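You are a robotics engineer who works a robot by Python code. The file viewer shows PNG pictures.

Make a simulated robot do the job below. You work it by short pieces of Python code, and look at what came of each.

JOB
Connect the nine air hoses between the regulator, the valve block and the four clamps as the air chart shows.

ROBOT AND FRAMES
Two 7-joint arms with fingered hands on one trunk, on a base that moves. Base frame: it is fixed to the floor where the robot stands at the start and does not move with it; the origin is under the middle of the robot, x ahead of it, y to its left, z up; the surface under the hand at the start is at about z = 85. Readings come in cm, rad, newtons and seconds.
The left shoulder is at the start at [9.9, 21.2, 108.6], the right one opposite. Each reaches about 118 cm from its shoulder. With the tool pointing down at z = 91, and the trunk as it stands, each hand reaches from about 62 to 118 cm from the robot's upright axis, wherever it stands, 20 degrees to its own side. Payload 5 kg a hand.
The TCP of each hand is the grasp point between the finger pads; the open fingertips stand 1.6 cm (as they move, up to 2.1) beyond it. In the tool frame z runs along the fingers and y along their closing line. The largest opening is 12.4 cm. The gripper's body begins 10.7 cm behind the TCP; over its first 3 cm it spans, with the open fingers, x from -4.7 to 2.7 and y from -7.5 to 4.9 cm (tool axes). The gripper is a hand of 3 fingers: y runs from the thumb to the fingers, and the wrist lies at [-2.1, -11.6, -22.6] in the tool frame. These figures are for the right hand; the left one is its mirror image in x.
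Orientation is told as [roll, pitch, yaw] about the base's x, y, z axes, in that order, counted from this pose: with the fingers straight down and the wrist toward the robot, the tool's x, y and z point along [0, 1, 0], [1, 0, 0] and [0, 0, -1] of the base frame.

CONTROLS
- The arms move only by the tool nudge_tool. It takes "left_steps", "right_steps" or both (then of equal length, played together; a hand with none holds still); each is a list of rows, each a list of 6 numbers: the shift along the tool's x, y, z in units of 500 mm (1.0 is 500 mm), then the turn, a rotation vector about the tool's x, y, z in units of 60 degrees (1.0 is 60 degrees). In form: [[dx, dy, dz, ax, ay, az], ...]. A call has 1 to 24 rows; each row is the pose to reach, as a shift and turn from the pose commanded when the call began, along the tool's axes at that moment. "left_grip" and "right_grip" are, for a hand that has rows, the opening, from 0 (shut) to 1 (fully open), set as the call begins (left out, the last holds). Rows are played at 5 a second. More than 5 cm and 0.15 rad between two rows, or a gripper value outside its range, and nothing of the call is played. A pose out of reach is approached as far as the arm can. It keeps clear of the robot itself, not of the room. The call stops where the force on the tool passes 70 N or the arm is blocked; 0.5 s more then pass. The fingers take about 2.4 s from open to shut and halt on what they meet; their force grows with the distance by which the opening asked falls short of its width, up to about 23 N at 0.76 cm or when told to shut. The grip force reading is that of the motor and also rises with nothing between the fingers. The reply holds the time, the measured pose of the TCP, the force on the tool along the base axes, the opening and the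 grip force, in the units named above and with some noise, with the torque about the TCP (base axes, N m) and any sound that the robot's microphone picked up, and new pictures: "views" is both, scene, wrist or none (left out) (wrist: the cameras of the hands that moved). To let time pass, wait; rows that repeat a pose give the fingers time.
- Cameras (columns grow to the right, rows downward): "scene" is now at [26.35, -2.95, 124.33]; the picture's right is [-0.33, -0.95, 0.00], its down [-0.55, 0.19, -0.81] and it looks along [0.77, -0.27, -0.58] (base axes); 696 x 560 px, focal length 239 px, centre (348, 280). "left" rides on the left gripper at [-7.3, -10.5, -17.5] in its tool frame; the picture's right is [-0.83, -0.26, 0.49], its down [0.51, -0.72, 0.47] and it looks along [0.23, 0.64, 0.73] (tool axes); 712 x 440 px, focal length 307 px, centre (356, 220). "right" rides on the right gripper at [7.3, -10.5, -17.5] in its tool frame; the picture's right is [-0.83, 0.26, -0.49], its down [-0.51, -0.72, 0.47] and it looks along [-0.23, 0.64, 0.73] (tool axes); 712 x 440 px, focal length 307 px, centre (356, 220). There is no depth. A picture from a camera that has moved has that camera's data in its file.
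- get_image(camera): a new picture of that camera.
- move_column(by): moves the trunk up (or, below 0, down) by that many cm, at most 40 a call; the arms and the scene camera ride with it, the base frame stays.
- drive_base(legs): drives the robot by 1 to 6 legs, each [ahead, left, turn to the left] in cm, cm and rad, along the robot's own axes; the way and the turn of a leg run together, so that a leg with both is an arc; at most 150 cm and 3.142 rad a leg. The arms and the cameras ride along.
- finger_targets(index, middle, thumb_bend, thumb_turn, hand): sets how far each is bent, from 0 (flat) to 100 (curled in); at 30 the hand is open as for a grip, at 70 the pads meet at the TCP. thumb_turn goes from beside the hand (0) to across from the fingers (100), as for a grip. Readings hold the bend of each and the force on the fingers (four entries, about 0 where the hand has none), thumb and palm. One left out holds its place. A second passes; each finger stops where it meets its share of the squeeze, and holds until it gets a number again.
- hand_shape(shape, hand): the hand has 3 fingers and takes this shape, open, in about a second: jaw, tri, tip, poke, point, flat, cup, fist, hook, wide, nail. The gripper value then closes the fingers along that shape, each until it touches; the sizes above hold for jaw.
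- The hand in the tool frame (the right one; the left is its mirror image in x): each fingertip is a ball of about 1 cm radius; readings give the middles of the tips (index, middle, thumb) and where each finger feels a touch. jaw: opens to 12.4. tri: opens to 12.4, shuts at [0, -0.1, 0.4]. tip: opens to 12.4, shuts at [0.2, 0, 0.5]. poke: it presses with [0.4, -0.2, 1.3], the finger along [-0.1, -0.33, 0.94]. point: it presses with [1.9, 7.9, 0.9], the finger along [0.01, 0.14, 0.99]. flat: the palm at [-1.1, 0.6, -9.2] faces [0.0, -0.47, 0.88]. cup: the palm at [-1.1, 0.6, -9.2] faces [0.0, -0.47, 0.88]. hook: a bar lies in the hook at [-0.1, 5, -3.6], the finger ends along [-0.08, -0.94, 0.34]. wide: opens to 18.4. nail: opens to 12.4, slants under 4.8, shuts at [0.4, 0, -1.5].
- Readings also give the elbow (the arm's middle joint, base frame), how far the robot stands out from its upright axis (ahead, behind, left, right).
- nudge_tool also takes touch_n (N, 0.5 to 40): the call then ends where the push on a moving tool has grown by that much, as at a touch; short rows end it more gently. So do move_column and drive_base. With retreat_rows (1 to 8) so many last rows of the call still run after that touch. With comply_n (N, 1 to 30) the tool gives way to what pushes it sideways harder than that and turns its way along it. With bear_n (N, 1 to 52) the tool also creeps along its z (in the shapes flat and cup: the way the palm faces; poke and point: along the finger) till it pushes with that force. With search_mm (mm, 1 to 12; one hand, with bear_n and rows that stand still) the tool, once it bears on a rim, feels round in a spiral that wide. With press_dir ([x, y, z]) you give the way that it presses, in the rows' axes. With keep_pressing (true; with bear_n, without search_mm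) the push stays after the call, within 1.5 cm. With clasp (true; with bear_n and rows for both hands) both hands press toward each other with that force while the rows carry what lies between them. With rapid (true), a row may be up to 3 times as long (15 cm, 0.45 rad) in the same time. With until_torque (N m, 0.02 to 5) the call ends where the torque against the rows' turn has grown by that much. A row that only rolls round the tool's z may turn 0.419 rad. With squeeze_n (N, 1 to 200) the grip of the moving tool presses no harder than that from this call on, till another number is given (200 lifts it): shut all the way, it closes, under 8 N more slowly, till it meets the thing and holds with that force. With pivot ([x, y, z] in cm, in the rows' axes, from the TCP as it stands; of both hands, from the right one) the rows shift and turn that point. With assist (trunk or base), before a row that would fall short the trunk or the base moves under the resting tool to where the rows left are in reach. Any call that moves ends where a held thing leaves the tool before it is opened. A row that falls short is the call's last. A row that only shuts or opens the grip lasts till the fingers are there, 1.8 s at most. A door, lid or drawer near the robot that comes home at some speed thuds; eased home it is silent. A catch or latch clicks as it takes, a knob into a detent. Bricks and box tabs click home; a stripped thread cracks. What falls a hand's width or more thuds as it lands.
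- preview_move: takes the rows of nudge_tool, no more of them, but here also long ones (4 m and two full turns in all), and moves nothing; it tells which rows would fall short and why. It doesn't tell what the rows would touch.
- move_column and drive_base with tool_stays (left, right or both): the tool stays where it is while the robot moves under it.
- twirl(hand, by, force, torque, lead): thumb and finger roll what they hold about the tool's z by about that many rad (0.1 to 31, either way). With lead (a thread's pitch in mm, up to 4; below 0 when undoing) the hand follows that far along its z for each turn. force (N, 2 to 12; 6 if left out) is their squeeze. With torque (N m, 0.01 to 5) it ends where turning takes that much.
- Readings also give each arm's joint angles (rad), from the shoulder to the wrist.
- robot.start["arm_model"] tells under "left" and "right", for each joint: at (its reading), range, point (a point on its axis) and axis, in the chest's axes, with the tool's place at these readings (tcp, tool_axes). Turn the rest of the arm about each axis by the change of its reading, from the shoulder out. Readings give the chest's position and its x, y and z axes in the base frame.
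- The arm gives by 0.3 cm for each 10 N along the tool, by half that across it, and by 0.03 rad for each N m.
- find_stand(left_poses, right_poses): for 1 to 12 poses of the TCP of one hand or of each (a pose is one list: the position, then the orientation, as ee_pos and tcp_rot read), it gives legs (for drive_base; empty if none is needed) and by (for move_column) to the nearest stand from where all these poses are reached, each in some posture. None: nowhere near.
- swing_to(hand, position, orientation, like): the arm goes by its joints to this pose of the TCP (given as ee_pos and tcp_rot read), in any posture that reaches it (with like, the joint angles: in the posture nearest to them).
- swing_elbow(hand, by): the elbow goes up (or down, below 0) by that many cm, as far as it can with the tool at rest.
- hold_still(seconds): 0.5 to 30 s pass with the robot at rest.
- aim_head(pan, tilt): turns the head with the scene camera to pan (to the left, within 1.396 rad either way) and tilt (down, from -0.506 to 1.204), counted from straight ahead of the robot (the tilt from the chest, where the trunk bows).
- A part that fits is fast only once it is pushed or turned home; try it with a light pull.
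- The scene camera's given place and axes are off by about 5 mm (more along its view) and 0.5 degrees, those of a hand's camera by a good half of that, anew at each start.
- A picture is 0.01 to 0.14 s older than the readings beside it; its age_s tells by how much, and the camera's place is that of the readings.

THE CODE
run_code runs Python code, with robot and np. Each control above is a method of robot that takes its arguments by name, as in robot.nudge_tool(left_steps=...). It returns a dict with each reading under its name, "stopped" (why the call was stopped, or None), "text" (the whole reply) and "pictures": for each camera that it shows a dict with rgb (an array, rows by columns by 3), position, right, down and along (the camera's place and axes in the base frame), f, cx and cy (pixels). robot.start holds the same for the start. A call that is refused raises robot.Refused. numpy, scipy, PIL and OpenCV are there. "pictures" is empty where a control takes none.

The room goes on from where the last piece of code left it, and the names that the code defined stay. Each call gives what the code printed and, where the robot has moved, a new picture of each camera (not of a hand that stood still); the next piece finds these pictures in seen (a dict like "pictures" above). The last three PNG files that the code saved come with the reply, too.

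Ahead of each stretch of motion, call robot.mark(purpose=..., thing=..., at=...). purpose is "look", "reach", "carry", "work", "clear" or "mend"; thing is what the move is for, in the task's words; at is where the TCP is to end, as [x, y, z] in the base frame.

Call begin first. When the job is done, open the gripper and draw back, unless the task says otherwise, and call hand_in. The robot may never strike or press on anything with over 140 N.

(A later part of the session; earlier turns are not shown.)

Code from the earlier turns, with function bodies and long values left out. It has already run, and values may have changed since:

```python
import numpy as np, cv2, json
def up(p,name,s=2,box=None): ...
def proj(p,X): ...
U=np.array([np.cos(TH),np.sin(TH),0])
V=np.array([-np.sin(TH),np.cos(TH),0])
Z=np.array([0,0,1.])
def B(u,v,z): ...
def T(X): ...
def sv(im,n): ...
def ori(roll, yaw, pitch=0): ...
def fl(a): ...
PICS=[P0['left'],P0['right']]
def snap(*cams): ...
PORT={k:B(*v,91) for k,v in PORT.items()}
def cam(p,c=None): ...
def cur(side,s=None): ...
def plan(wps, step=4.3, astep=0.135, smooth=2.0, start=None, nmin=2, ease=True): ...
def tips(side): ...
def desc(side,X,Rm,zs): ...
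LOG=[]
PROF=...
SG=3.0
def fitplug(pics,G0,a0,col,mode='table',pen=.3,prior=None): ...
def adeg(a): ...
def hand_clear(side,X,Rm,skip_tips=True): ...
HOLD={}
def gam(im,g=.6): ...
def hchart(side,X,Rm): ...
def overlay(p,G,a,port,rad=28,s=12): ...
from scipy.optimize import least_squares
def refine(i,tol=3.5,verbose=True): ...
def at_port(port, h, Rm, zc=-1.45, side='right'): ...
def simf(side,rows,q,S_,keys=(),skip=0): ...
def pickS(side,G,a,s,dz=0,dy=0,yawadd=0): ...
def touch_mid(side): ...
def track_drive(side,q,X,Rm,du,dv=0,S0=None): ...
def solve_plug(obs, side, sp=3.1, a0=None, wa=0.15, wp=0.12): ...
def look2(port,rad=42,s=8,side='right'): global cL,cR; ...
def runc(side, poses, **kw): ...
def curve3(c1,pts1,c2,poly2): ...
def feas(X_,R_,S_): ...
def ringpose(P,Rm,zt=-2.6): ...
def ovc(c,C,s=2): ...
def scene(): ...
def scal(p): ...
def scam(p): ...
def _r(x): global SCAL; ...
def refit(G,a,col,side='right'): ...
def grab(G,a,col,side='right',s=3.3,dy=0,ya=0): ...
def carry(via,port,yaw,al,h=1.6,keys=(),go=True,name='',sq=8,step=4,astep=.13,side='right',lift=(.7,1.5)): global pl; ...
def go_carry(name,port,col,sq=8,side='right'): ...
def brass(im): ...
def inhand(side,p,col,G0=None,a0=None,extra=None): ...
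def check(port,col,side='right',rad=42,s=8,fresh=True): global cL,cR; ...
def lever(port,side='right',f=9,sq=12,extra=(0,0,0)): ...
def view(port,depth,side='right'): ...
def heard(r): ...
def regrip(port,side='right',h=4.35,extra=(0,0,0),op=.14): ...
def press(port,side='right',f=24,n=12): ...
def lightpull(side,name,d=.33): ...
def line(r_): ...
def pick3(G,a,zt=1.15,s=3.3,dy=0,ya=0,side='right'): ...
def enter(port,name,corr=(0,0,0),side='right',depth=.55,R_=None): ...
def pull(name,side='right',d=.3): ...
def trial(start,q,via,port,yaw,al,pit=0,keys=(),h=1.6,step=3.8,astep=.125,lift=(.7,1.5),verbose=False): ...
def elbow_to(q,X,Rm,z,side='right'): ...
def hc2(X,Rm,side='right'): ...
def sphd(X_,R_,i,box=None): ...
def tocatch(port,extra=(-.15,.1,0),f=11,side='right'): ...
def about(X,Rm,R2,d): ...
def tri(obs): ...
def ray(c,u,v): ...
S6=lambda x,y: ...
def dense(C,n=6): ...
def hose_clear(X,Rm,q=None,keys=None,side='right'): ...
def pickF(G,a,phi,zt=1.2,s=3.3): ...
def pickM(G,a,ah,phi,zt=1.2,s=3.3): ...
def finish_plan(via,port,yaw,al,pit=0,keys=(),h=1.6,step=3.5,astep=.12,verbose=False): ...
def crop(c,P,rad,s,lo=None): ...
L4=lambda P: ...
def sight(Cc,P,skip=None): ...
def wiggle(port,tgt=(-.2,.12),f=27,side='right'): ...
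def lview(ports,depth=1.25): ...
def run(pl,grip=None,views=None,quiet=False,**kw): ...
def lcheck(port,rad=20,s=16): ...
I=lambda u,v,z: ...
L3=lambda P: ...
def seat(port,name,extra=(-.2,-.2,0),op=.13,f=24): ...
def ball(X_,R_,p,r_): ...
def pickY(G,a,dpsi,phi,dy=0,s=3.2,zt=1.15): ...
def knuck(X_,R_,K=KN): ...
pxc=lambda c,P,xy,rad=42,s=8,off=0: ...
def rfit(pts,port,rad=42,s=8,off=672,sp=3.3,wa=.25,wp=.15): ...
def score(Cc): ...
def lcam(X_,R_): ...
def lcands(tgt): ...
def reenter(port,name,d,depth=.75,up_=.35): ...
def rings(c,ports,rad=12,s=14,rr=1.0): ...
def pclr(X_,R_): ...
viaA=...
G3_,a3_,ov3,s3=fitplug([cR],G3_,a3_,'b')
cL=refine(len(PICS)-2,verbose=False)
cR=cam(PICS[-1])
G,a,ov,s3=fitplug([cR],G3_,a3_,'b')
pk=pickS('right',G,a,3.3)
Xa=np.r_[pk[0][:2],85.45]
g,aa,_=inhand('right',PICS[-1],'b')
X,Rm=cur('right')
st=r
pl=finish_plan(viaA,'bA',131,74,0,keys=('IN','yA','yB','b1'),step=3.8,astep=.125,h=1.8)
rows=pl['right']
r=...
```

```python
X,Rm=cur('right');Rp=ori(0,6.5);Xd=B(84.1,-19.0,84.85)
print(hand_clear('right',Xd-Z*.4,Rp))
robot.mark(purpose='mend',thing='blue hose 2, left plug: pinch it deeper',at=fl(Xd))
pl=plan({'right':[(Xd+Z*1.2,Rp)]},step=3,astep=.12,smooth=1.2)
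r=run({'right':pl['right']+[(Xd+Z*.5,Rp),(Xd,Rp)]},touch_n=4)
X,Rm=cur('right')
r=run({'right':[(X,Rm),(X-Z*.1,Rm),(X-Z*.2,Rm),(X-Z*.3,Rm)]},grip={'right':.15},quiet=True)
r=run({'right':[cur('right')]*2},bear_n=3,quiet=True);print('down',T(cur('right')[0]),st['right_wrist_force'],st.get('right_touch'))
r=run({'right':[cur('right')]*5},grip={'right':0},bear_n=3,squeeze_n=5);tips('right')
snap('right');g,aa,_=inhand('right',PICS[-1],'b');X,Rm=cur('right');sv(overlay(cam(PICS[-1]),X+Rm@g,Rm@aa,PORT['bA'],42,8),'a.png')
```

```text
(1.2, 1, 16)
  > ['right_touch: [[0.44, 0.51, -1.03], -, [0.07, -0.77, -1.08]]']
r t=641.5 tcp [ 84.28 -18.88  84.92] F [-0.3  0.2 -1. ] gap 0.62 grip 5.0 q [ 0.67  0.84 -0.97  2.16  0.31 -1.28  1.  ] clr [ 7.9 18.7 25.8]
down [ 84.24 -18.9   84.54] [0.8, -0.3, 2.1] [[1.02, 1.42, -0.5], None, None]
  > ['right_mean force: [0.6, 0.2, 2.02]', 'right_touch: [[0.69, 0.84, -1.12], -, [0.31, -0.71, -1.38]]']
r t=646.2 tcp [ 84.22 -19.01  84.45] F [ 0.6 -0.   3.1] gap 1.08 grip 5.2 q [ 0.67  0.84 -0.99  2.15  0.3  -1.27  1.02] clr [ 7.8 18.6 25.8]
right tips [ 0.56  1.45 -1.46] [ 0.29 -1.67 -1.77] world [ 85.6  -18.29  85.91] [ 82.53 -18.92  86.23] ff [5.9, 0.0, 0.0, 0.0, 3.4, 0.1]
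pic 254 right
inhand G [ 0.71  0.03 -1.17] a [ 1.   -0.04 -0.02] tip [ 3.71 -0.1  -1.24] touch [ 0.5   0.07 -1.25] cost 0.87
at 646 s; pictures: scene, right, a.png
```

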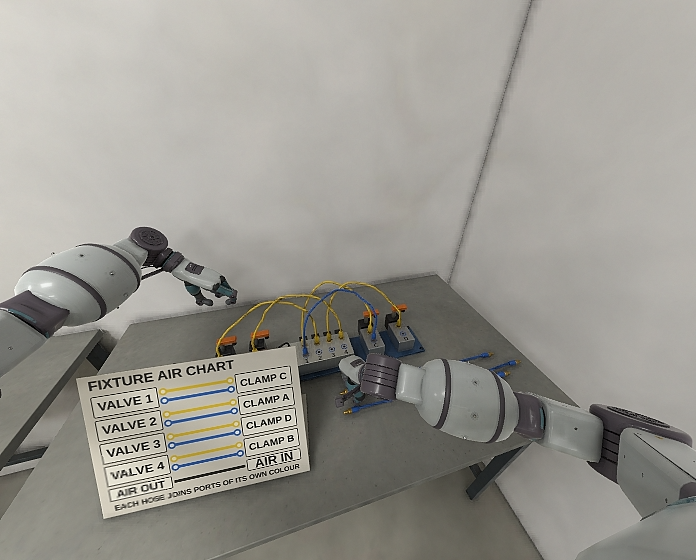

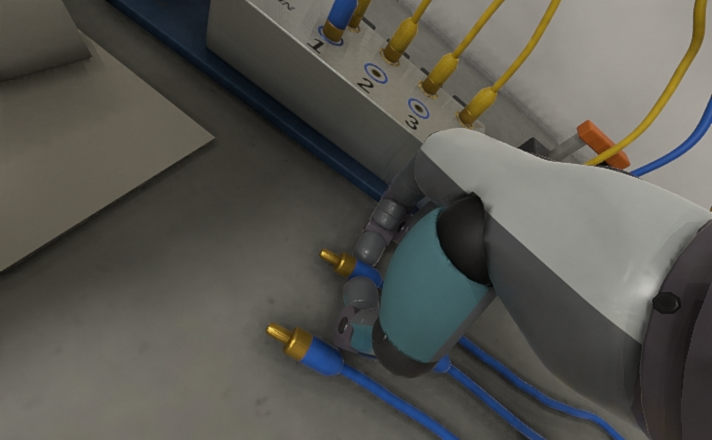

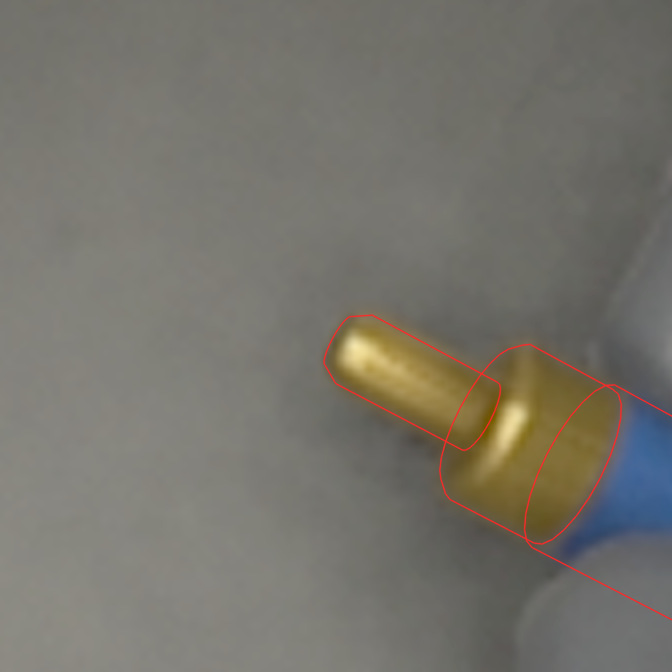

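```python
HOLD['right']=(np.array([.72,-.1,-1.22]),aa);q=np.array(st['right_joint angles'])
viaA[0]=(B(84.5,-22,97),ori(-14,50))
pl,s_=trial(cur('right'),q,viaA,'bA',131,74,0,keys=('IN','yA','yB','b1'),h=1.8);rows=pl['right']
robot.mark(purpose='carry',thing='blue hose 2 to clamp A blue port',at=fl(rows[-1][0]))
r=run({'right':rows[:3]},grip={'right':0},squeeze_n=11)
if st['right_grip_force']>8 and touch_mid('right')[2]>-1.52 and s_['cl'][0]>2 and s_['cl'][1]>2.7:
    rest=rows[3:-3]
    r=run({'right':rest[:24]})
    if len(rest)>24 and not r['stopped']: r=run({'right':rest[24:]})
    check('bA','b');up({'rgb':gam(cL['rgb'])},'b.png',2);up(scene(),'c.png',4,(200,210,540,420))
```

```text
{'q': array([ 0.97,  0.36, -1.16,  1.61,  1.66, -0.43, -2.25]), 'mg': np.float64(0.24), 'cl': array([ 2.3,  3.1, 18.9]), 'dq': np.float64(0.18), 'bad': 0, 'hb': 2.2, 'pc': np.float64(1.5), 'n': 30, 'elb': array([ 65., -40., 104.])} | seated hb 1.0 pc 0.9 cl [ 3.9  3.2 45.9] hchart 2.3
  > ['right_touch: [[0.51, 0.54, -1.47], -, [0.32, -0.75, -1.35]]']
r t=647.3 tcp [ 84.24 -18.87  86.71] F [-0.2 -0.7  0. ] gap 0.87 grip 11.4 q [ 0.69  0.85 -0.97  2.18  0.34 -1.31  1.01] clr [ 8.2 19.  25.5]
  > ['right_touch: [[0.59, 0.53, -1.39], -, [0.15, -0.87, -1.33]]']
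r t=652.7 tcp [ 97.76  14.37 100.8 ] F [-0.  -0.7  0.2] gap 0.83 grip 10.8 q [ 1.08  0.47 -1.18  1.72  1.56 -0.53 -1.93] clr [ 3.4  4.2 40.7]
pic 255 left
pic 256 right
inhand G [ 0.94 -0.33 -1.27] a [ 1.   -0.02 -0.07] tip [ 3.93 -0.4  -1.48] touch [ 0.37 -0.17 -1.36] cost 0.92
own tip-port [ 0.02 -5.86  6.75] [-0.34 -0.32 -0.88]
at 653 s; pictures: scene, right, a.png, b.png, c.png
```

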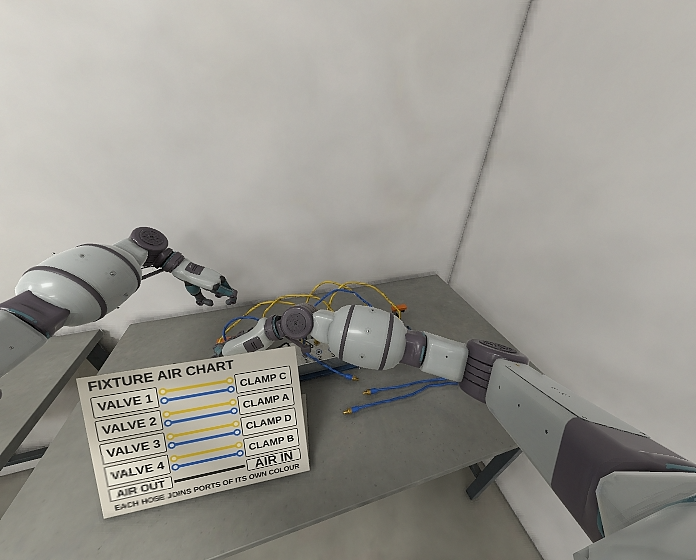

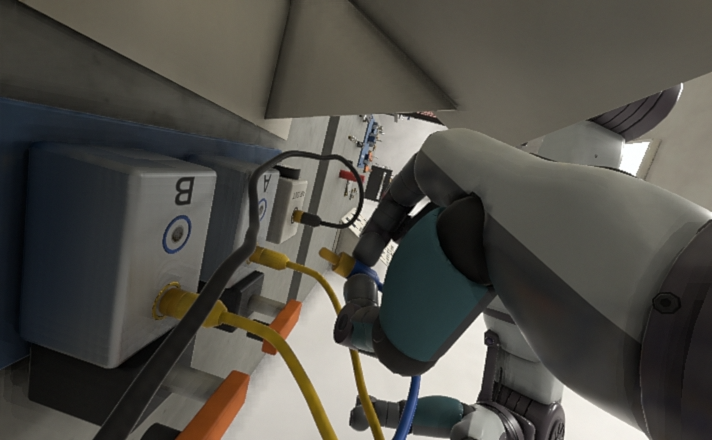

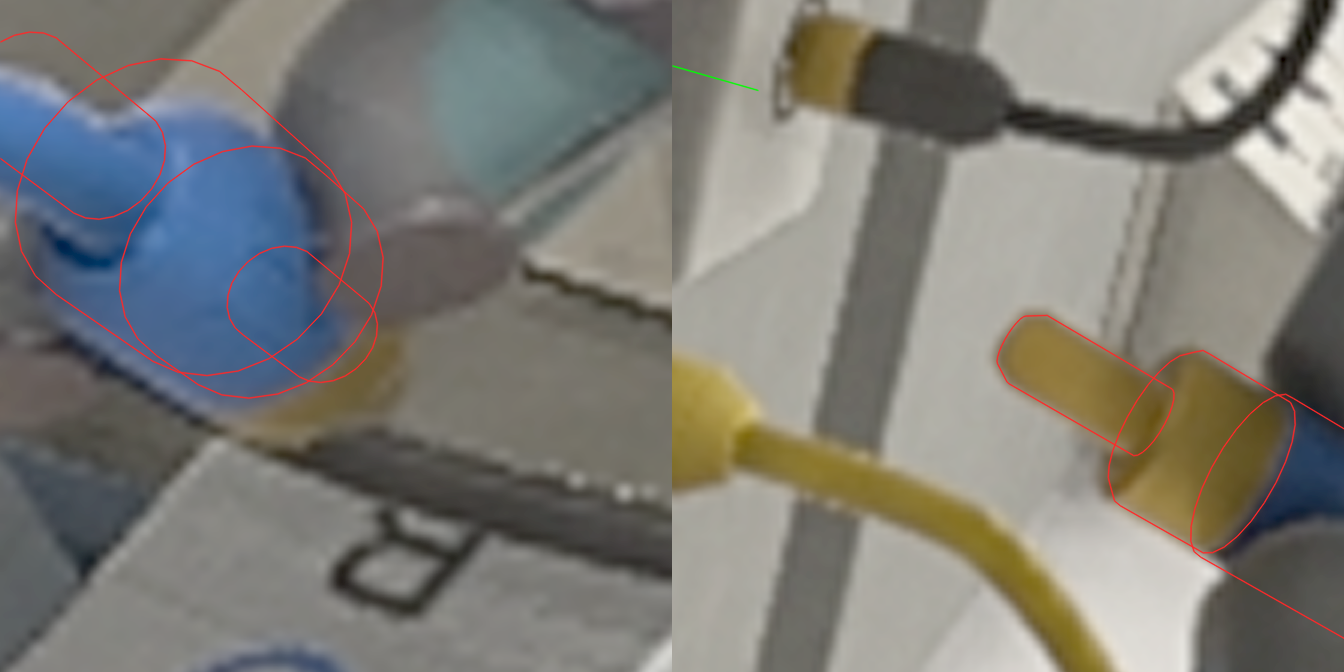

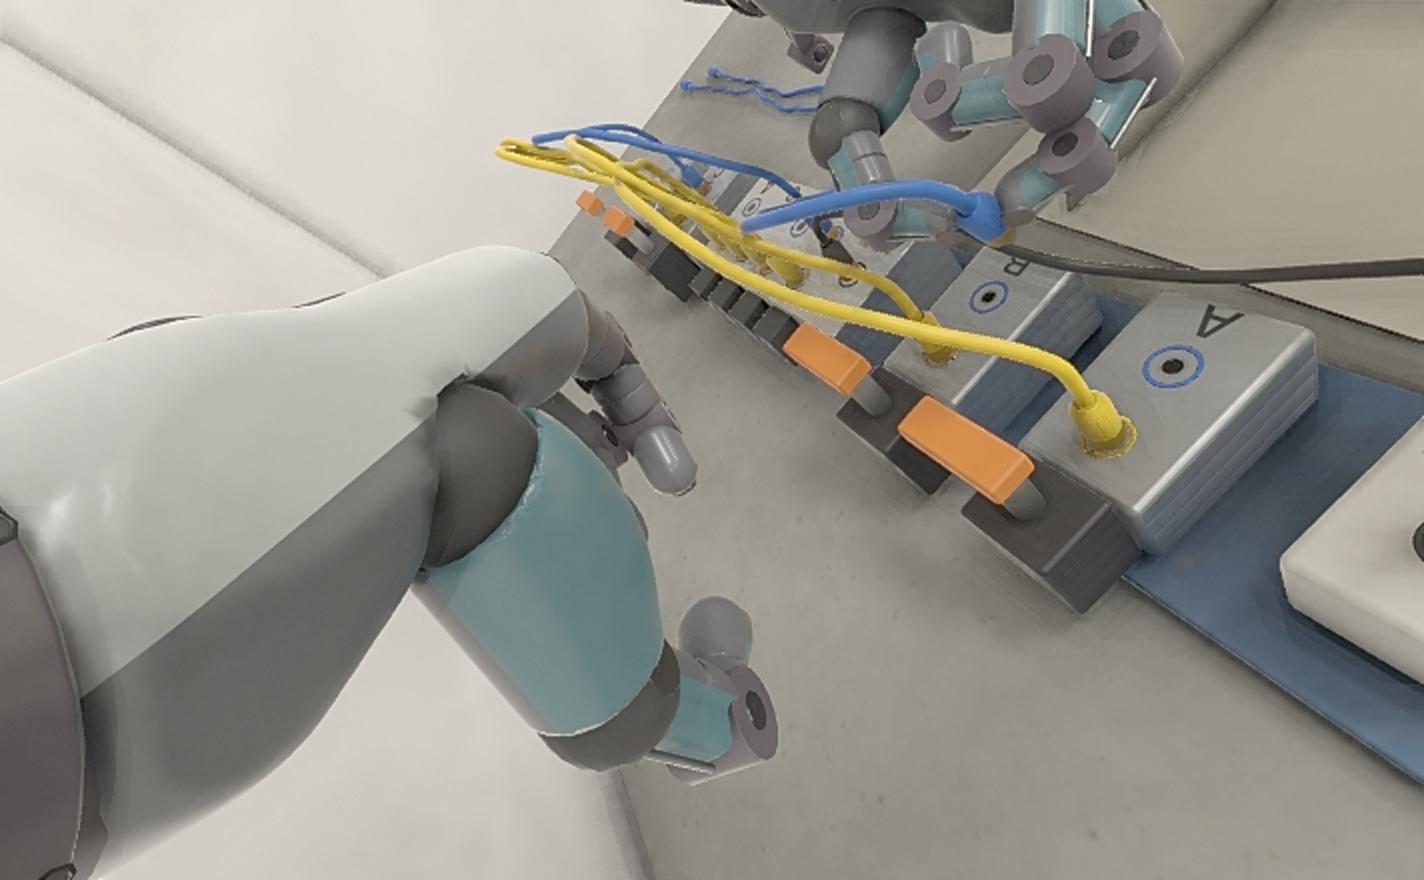

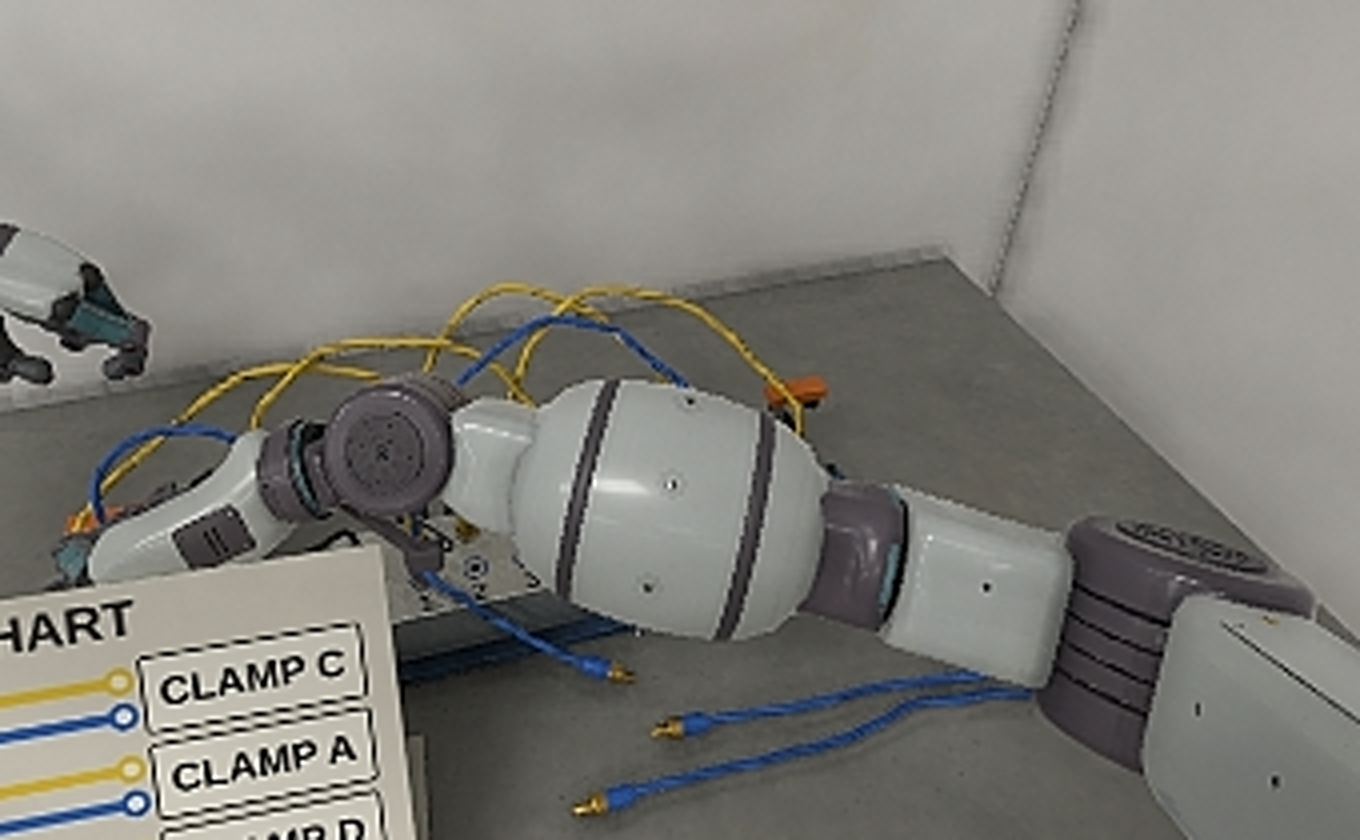

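```python
HOLD['right']=(np.array([.9,-.25,-1.2]),np.array([1,-.02,-.03])/np.linalg.norm([1,-.02,-.03]))
pl=finish_plan([],'bA',131,75,0,keys=('IN','yA','yB','b1'),step=2.6,astep=.11,h=1.6)
r=run(pl,touch_n=8);check('bA','b')
```

```text
{'q': array([ 0.95,  0.36, -1.14,  1.61,  1.67, -0.43, -2.29]), 'mg': np.float64(0.71), 'cl': array([ 3. ,  3.1, 42.4]), 'dq': np.float64(0.13), 'bad': 0, 'hb': 2.0, 'pc': np.float64(1.5), 'n': 5, 'elb': array([ 64., -40., 103.])} hose (-1.1, 10) | seated (1.6, 1, 2) pc 1.0 cl [ 3.4  3.2 45.7] [ 0.9   0.36 -1.13  1.59  1.71 -0.44 -2.37] tilt 17
  > ['right_touch: [[0.54, 0.66, -1.38], -, [0.18, -0.76, -1.32]]']
r t=656.2 tcp [97.32 19.66 95.88] F [-0.4  0.8  0.1] gap 0.83 grip 10.7 q [ 0.95  0.36 -1.14  1.61  1.66 -0.43 -2.29] clr [ 4.4  3.1 45.7]
pic 257 left
pic 258 right
inhand G [ 1.05 -0.38 -1.77] a [ 0.76 -0.32 -0.57] tip [ 3.32 -1.34 -3.47] touch [ 0.36 -0.05 -1.35] cost 2.36
own tip-port [-0.74 -2.15  2.53] [-0.35 -0.73 -0.58]
at 657 s; pictures: scene, right, a.png, b.png
```

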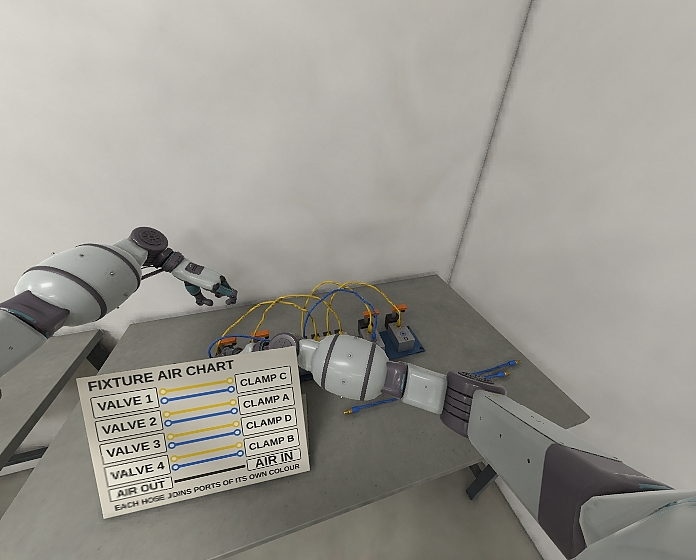

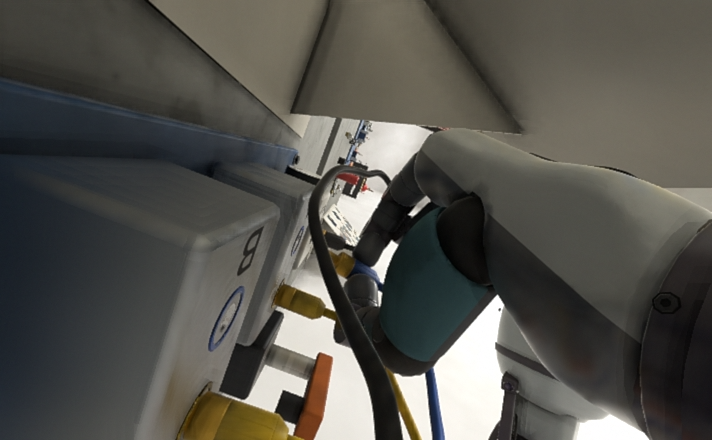

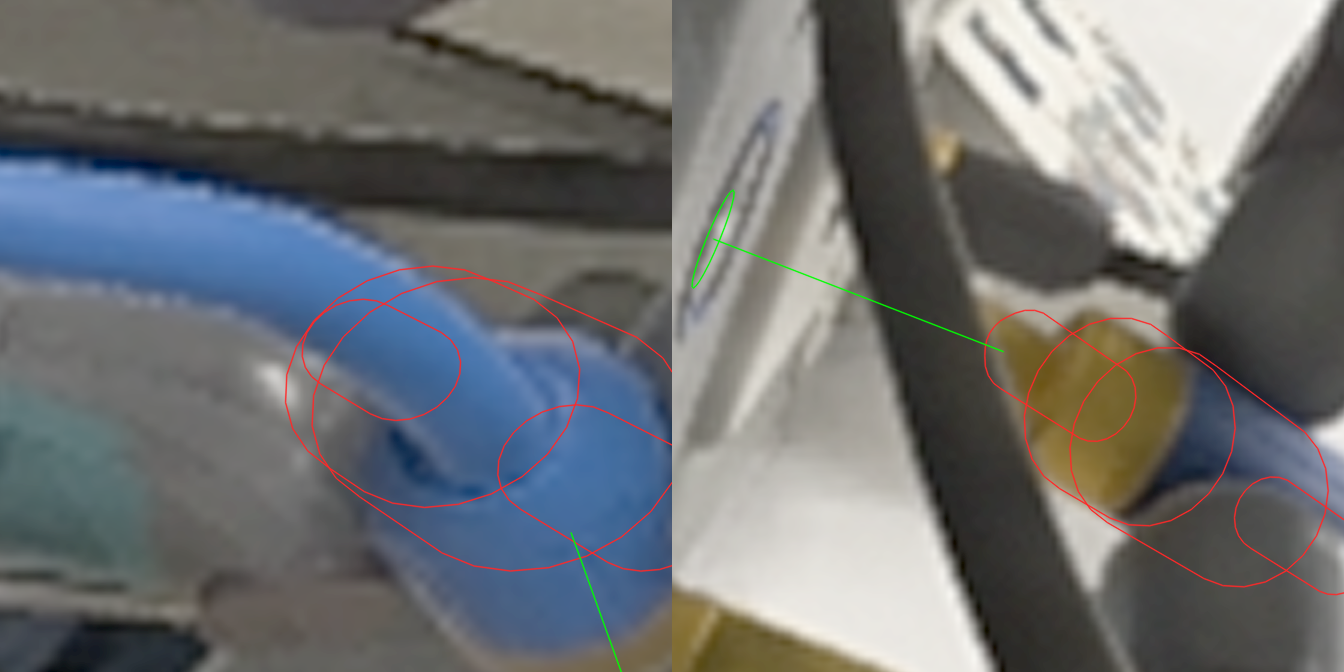

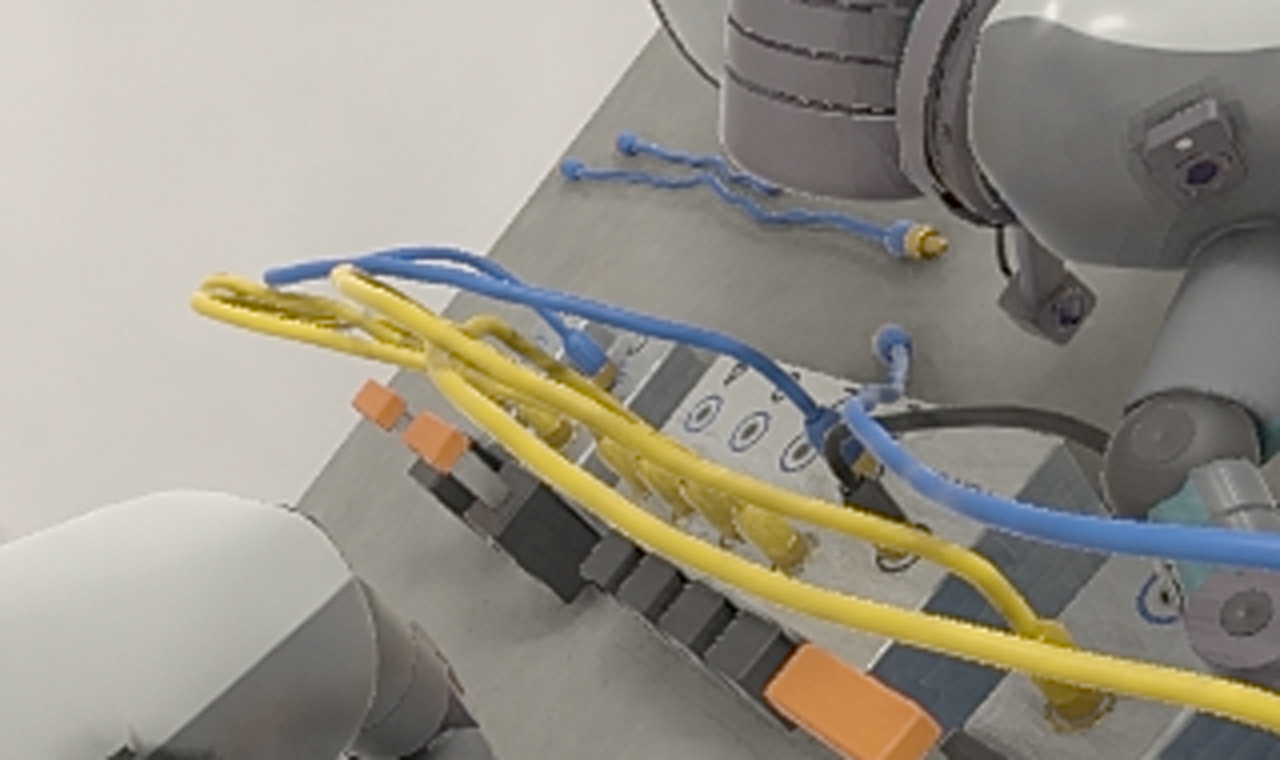

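```python
HOLD['right']=(np.array([.9,-.25,-1.2]),np.array([1,-.02,-.03])/np.linalg.norm([1,-.02,-.03]))
X,Rm=cur('right');g,aa=HOLD['right'];G=X+Rm@g;a=Rm@aa;print(T(G+a*SG-PORT['bA']),T(a))
sv(np.hstack([overlay(cL,G,a,PORT['bA'],42,8),overlay(cR,G,a,PORT['bA'],42,8)]),'a.png')
sv(np.hstack([crop(cL,G+a*SG,42,8),crop(cR,G+a*SG,42,8)]),'b.png')
print(T(cL['position']),T(cR['position']))
```

```text
[ 0.06 -0.09  1.4 ] [-0.2  -0.21 -0.96]
[107.11  31.64 117.82] [89.83 -1.08 93.49]
at 657 s; pictures: a.png, b.png
```

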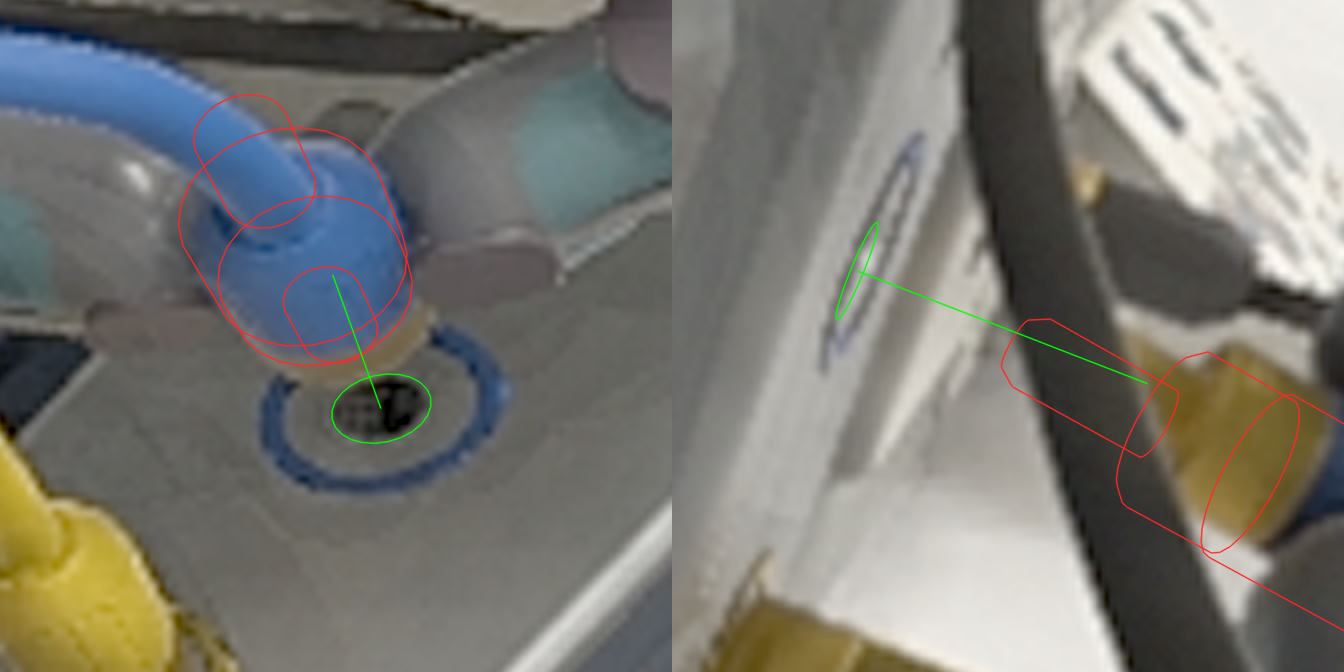

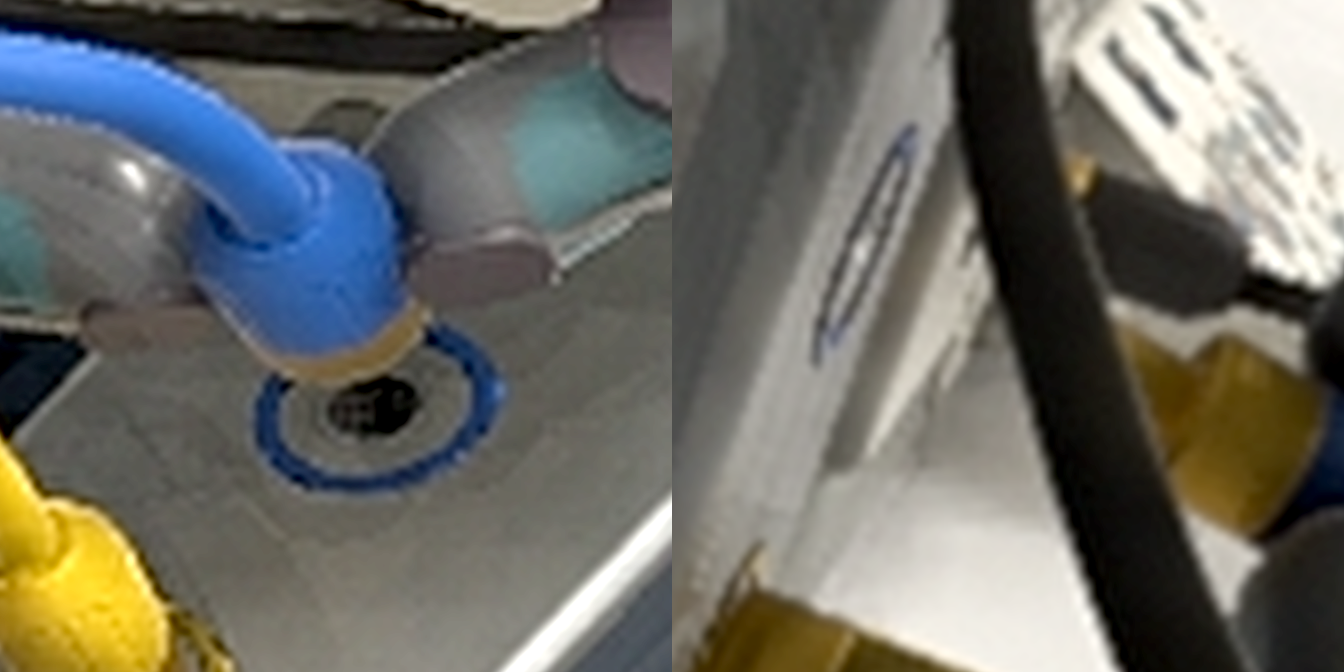

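```python
print(PROF)
X,Rm=cur('right');g,aa=HOLD['right'];tip0=X+Rm@(g+aa*SG);a0=Rm@aa
pL=lambda xy:proj(cL,tip0)-42+np.array(xy,float)/8
pR=lambda xy:proj(cR,tip0)-42+(np.array(xy,float)-[672,0])/8
dR=pR((864,245))-proj(cR,PORT['bA']);dL=pL((378,406))-proj(cL,PORT['bA']);print(dR,dL)
th=np.linspace(0,2*np.pi,240)
def rimfit(feats,lines,tip0,a0,wa=.12):
    m=X+Rm@touch_mid('right')
    def res(x):
        t=x[:3];a=x[3:]/np.linalg.norm(x[3:]);e1=np.cross(a,[.3,.5,.8]);e1/=np.linalg.norm(e1);e2=np.cross(a,e1);ring=np.cos(th)[:,None]*e1+np.sin(th)[:,None]*e2;rr=[]
        for c,dd,s,r_,pts in feats:
            P=proj(c,t-a*s+r_*ring)+dd;rr+=[np.linalg.norm(P-p,axis=1).min()/.6 for p in pts]
        for c,dd,s,p in lines: rr+=list((proj(c,t-a*s)+dd-p)/.8)
        d=m-t;rr+=list((d-a*(d@a))/.3)+list((a-a0)/wa)+[(np.linalg.norm(x[3:])-1)*10];return np.array(rr)
    s=least_squares(res,np.r_[tip0+B(0,.2,0),a0],diff_step=None,x_scale=[1,1,1,.3,.3,.3]);return s.x[:3],s.x[3:]/np.linalg.norm(s.x[3:]),s.cost
rc=PROF['col'][-1][1];s1=PROF['col'][-1][0];s0=PROF['col'][1][0]
feats=[(cL,dL,s1,rc,[pL(x) for x in[(252,338),(285,355),(330,357),(375,338),(410,298)]]),(cL,dL,s0,rc,[pL(x) for x in[(290,378),(330,386),(380,373),(415,343),(430,315)]]),
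       (cR,dR,s1,rc,[pR(x) for x in[(1318,392),(1312,440),(1290,495),(1258,535)]]),(cR,dR,s0,rc,[pR(x) for x in[(1225,336),(1180,490)]])]
lines=[(cL,dL,4.45,pL((272,200))),(cR,dR,1.85,pR((1243,436)))]
t_,a_,cost=rimfit(feats,lines,tip0,a0);print(T(t_-PORT['bA']),T(a_),cost,Rm.T@(t_-X),Rm.T@a_)
def shifted(c,d): c=dict(c);c['cx']=c['cx']+d[0];c['cy']=c['cy']+d[1];return c
sv(np.hstack([overlay(shifted(cL,dL),t_-a_*SG,a_,PORT['bA'],42,8),overlay(shifted(cR,dR),t_-a_*SG,a_,PORT['bA'],42,8)]),'a.png')
```

```text
{'nip': [(0, 0.22), (0.15, 0.31), (1.35, 0.31)], 'col': [(1.35, 0.62), (1.45, 0.71), (2.27, 0.71)], 'slv': [(2.27, 0.75), (4.03, 0.75), (4.5, 0.48)], 'hose': [(4.5, 0.33), (6, 0.33)]}
[ 1.84 -2.22] [ 0.34 -0.14]
[0.3  0.38 1.6 ] [-0.19 -0.16 -0.97] 7.453055311823642 [ 3.58 -0.11 -0.87] [1.   0.   0.01]
at 657 s; pictures: a.png
```

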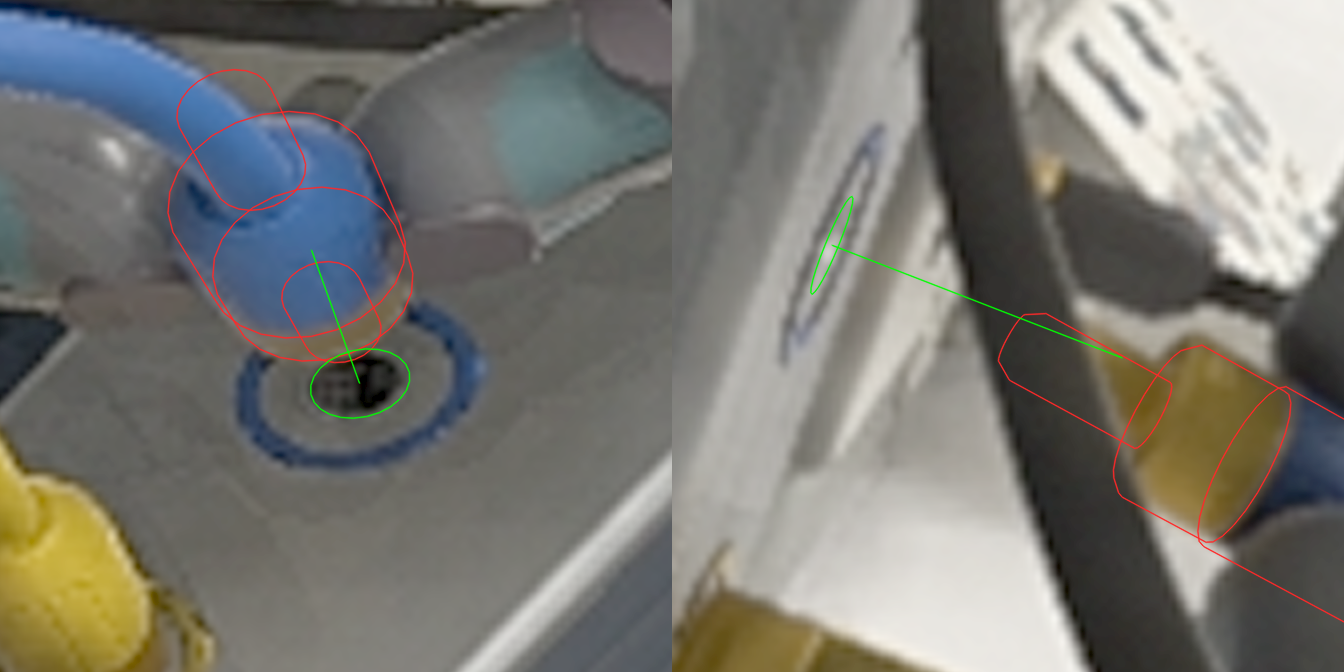

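```python
G=t_-a_*SG;HOLD['right']=(Rm.T@(G-X),Rm.T@a_);g,aa=HOLD['right'];q=np.array(st['right_joint angles'])
for yaw in(128,131):
  for al in(75,78,81):
    for pit in(0,-4):
        R2=ori(-al,yaw,pit);X2=PORT['bA']-Z*.7-R2@(g+aa*SG);X3=at_port('bA',2.5,R2,-1.3)[0];s2=simf('right',[(X2,R2),(X3,R2)],q,st,('yA','yB','IN'))
        print(yaw,al,pit,T(R2@aa).round(2),'hc',hc2(X3,R2),'th',round(sphd(X3,R2,9),1),'cam',round(sphd(X3,R2,17),1),knuck(X3,R2),s2['cl'][:2],s2['pc'])
```

```text
128 75 0 [-0.19 -0.15 -0.97] hc (1.6, 1, 2, 2.6) th 2.1 cam 2.6 (1.85, 0.0) [2.6 3.1] 1.4
128 75 -4 [-0.23 -0.1  -0.97] hc (1.8, 9, 2, 2.7) th 1.8 cam 2.8 (1.57, 0.0) [2.4 3.5] 1.4
128 78 0 [-0.15 -0.12 -0.98] hc (1.6, 1, 2, 2.1) th 2.0 cam 2.5 (1.82, 0.0) [2.1 3.3] 1.6
128 78 -4 [-0.2  -0.07 -0.98] hc (1.6, 11, 5, 2.3) th 1.7 cam 2.7 (1.55, 0.0) [2.2 3.5] 1.6
128 81 0 [-0.11 -0.09 -0.99] hc (1.5, 11, 5, 1.7) th 1.9 cam 2.4 (1.8, 0.0) [1.7 3.3] 1.8
128 81 -4 [-0.15 -0.03 -0.99] hc (1.2, 11, 5, 1.8) th 1.7 cam 2.1 (1.53, 0.0) [1.8 3.4] 1.7
131 75 0 [-0.19 -0.16 -0.97] hc (1.6, 1, 2, 3.4) th 2.1 cam 1.7 (1.84, 0.0) [3.4 3.6] 1.3
131 75 -4 [-0.23 -0.11 -0.97] hc (1.8, 9, 2, 3.6) th 1.8 cam 1.8 (1.56, 0.0) [3.4 4. ] 1.3
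131 78 0 [-0.15 -0.13 -0.98] hc (1.6, 1, 2, 3.0) th 2.0 cam 1.5 (1.81, 0.0) [3.  3.7] 1.5
131 78 -4 [-0.19 -0.08 -0.98] hc (1.6, 11, 5, 3.1) th 1.7 cam 1.7 (1.54, 0.0) [3.1 4. ] 1.5
131 81 0 [-0.11 -0.09 -0.99] hc (1.4, 11, 5, 2.6) th 1.9 cam 1.4 (1.8, 0.0) [2.6 3.7] 1.7
131 81 -4 [-0.15 -0.04 -0.99] hc (1.2, 11, 5, 2.7) th 1.6 cam 1.5 (1.52, 0.0) [2.7 3.9] 1.6
at 657 s; pictures: none, as the robot has not moved
```

```python
d=enter('bA','blue hose 2 into clamp A blue port',corr=(.03,.03,0),depth=.7,R_=ori(-80,131,-1))
look2('bA')
```

```text
STOPPED: stopped in row 7 (right hand): the force on the tool changed by as much as was asked; the commanded pose now lies on the row's line, as far along as the tool got
  > ['right_touch: [[0.57, 0.6, -1.33], -, [0.24, -0.7, -1.3]]']
r t=659.0 tcp [96.87 19.07 94.23] F [-0.8  0.6  1.1] gap 0.82 grip 11.0 q [ 0.83  0.34 -1.04  1.58  1.8  -0.46 -2.57] clr [ 3.1  3.9 46.7]
  tip-port [ 0.03  0.02 -0.19]
pic 259 left
pic 260 right
model tip-port [ 0.03  0.02 -0.19] [-0.13 -0.09 -0.99]
at 659 s; pictures: scene, right, a.png
```

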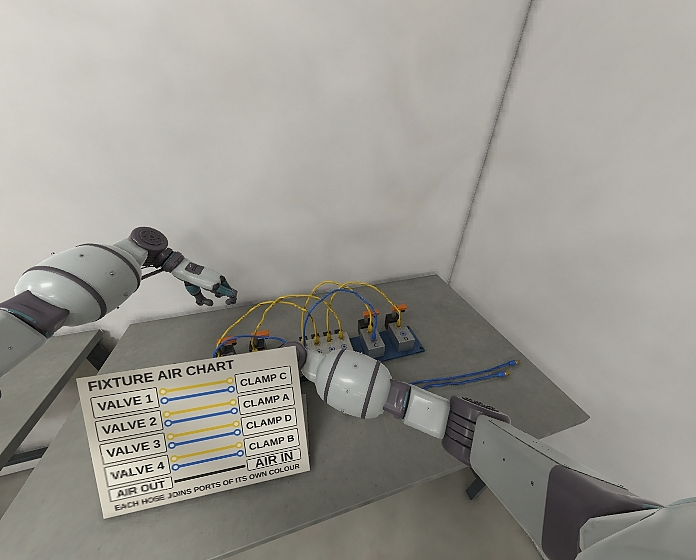

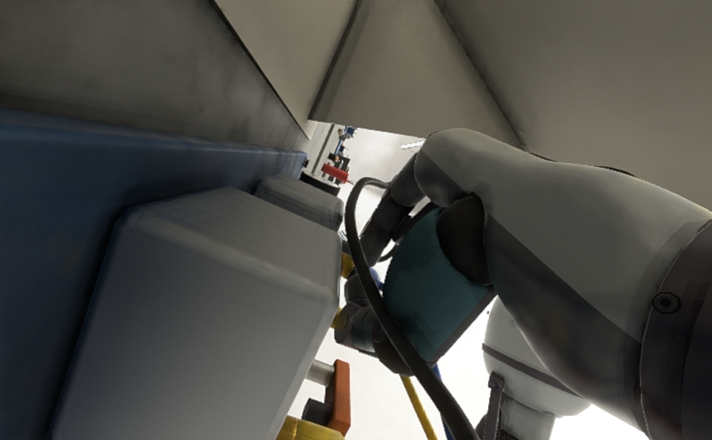

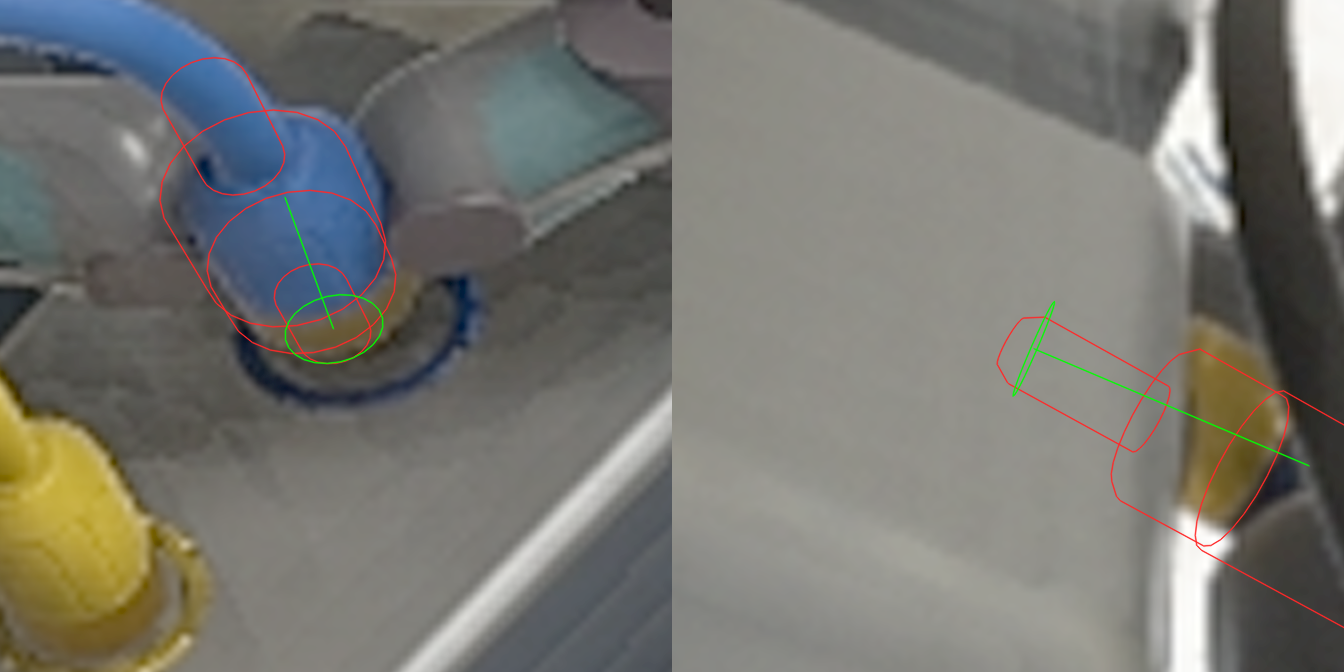

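```python
X,Rm=cur('right');g,aa=HOLD['right'];tip0=X+Rm@(g+aa*SG);a0=Rm@aa
sv(np.hstack([crop(cL,tip0,28,12),crop(cR,tip0,42,8)]),'b.png')
refine(259,verbose=True);print(LOG[-1][2]['text'][-700:])
```

```text
refine 259 [-0.14  1.66 -0.56 -1.16  0.38  0.01] [('b3', [-0.1, 0.0]), ('b4', [-0.0, 0.0]), ('bB', [0.1, 0.0])]
22, -6.98], [0.29, -1.49, -1.68]]
right_touch: [[0.57, 0.6, -1.33], -, [0.24, -0.7, -1.3]]
right_joint angles: [0.827, 0.335, -1.042, 1.581, 1.805, -0.456, -2.574]
right_elbow: [66.6, -28.14, 99.6]
right joints allow a turn about the tool's z of: [2.094, -3.84]
trunk travel left (down, up): [-54.3, 2.0]
robot x, y, heading: [30.67, 0.3, 0.172]
stands out: [90.0, 26.0, 54.5, 43.0]
chest position: [30.87, 0.24, 136.44]
chest axes: [[0.9657, 0.1632, -0.202], [-0.1666, 0.986, 0.0], [0.1992, 0.0337, 0.9794]]
head pan, tilt: [-0.248, 0.6]
stopped in row 7 (right hand): the force on the tool changed by as much as was asked; the commanded pose now lies on the row's line, as far along as the tool got
at 659 s; pictures: b.png
```

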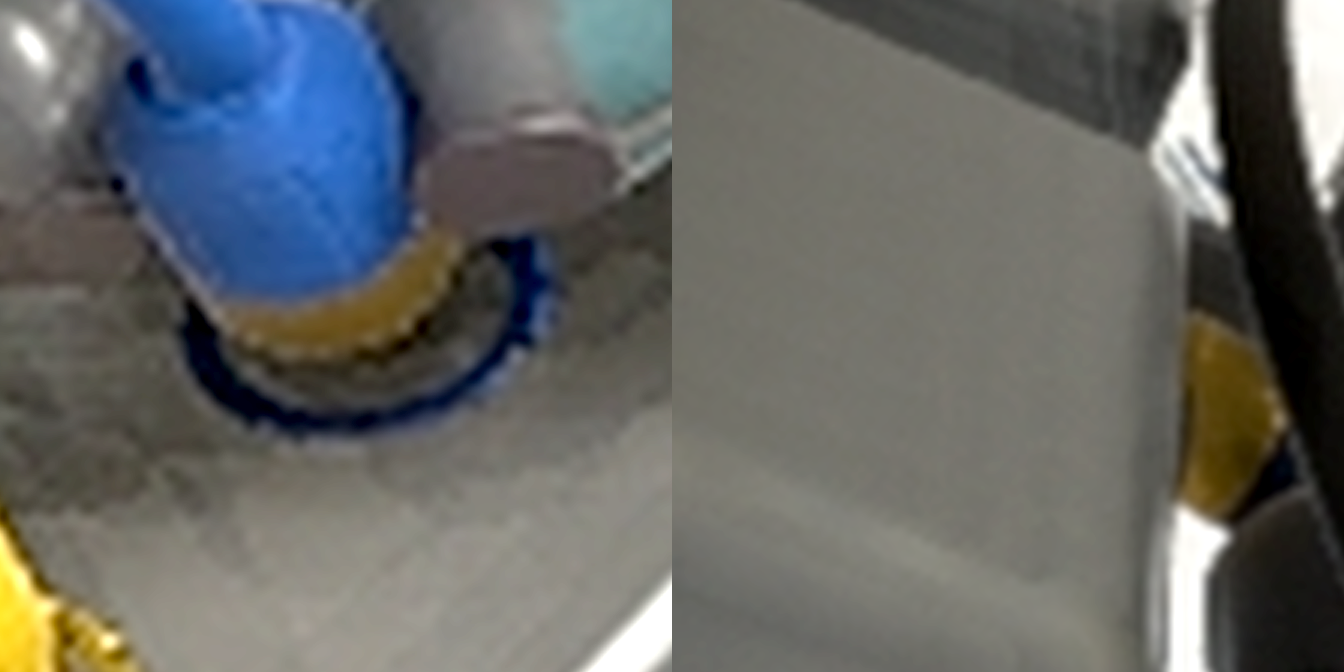

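```python
pL=lambda xy:proj(cL,tip0)-28+np.array(xy,float)/12
ringpts=[pL(x) for x in[(197,335),(215,385),(262,412),(335,422),(410,408),(478,370),(522,315),(531,265)]]
C_=proj(cL,PORT['bA']+np.outer(np.cos(th),U)*.9+np.outer(np.sin(th),V)*.9)
s=least_squares(lambda d:[np.linalg.norm(C_+d-p,axis=1).min() for p in ringpts],[3,-1],diff_step=.02);dL=s.x;print(dL,s.fun.round(1))
feats=[(cL,dL,s1,rc,[pL(x) for x in[(225,308),(280,308),(340,293),(400,255)]]),(cL,dL,s0,rc,[pL(x) for x in[(250,348),(310,358),(370,345),(425,310),(455,262)]])]
lines=[(cL,dL,4.45,pL((205,55)))]
for zfix in(0,-.2,-.4):
    def res(x):
        t=PORT['bA']+B(x[0],x[1],zfix);a=B(x[2],x[3],-1);a/=np.linalg.norm(a);e1=np.cross(a,[.3,.5,.8]);e1/=np.linalg.norm(e1);e2=np.cross(a,e1);ring=np.cos(th)[:,None]*e1+np.sin(th)[:,None]*e2;rr=[]
        for c,dd,s_,r_,pts in feats:
            P=proj(c,t-a*s_+r_*ring)+dd;rr+=[np.linalg.norm(P-p,axis=1).min() for p in pts]
        rr+=list(proj(cL,t-a*4.45)+dL-lines[0][3]);return rr
    s=least_squares(res,[0.05,.05,-.13,-.09],diff_step=.05);print(zfix,s.x.round(2),s.cost)
print(T(X+Rm@touch_mid('right')-PORT['bA']))
```

```text
[ 2.35 -0.46] [0.7 0.7 0.2 0.1 0.2 0.2 0.4 1.3]
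0 [ 0.21  0.27 -0.12 -0.04] 0.23141979785595593
-0.2 [ 0.13  0.18 -0.11 -0.03] 0.2523327432274691
-0.4 [ 0.06  0.11 -0.11 -0.02] 0.262799540236123
[0.12 0.11 3.01]
at 659 s; pictures: none, as the robot has not moved
```

```python
d=reenter('bA','blue hose 2 into clamp A blue port',(-.16,-.2),depth=.8,up_=.15)
```

```text
STOPPED: stopped in row 6 (right hand): the force on the tool changed by as much as was asked; the commanded pose now lies on the row's line, as far along as the tool got
  > ['right_touch: [[0.59, 0.6, -1.33], -, [0.18, -0.71, -1.34]]']
r t=660.8 tcp [96.7  18.69 94.02] F [-1.2  0.8  0.6] gap 0.82 grip 10.5 q [ 0.82  0.34 -1.03  1.59  1.8  -0.46 -2.58] clr [ 3.   3.9 46.6]
  tip-port [-0.14 -0.35 -0.4 ]
at 661 s; pictures: scene, right
```

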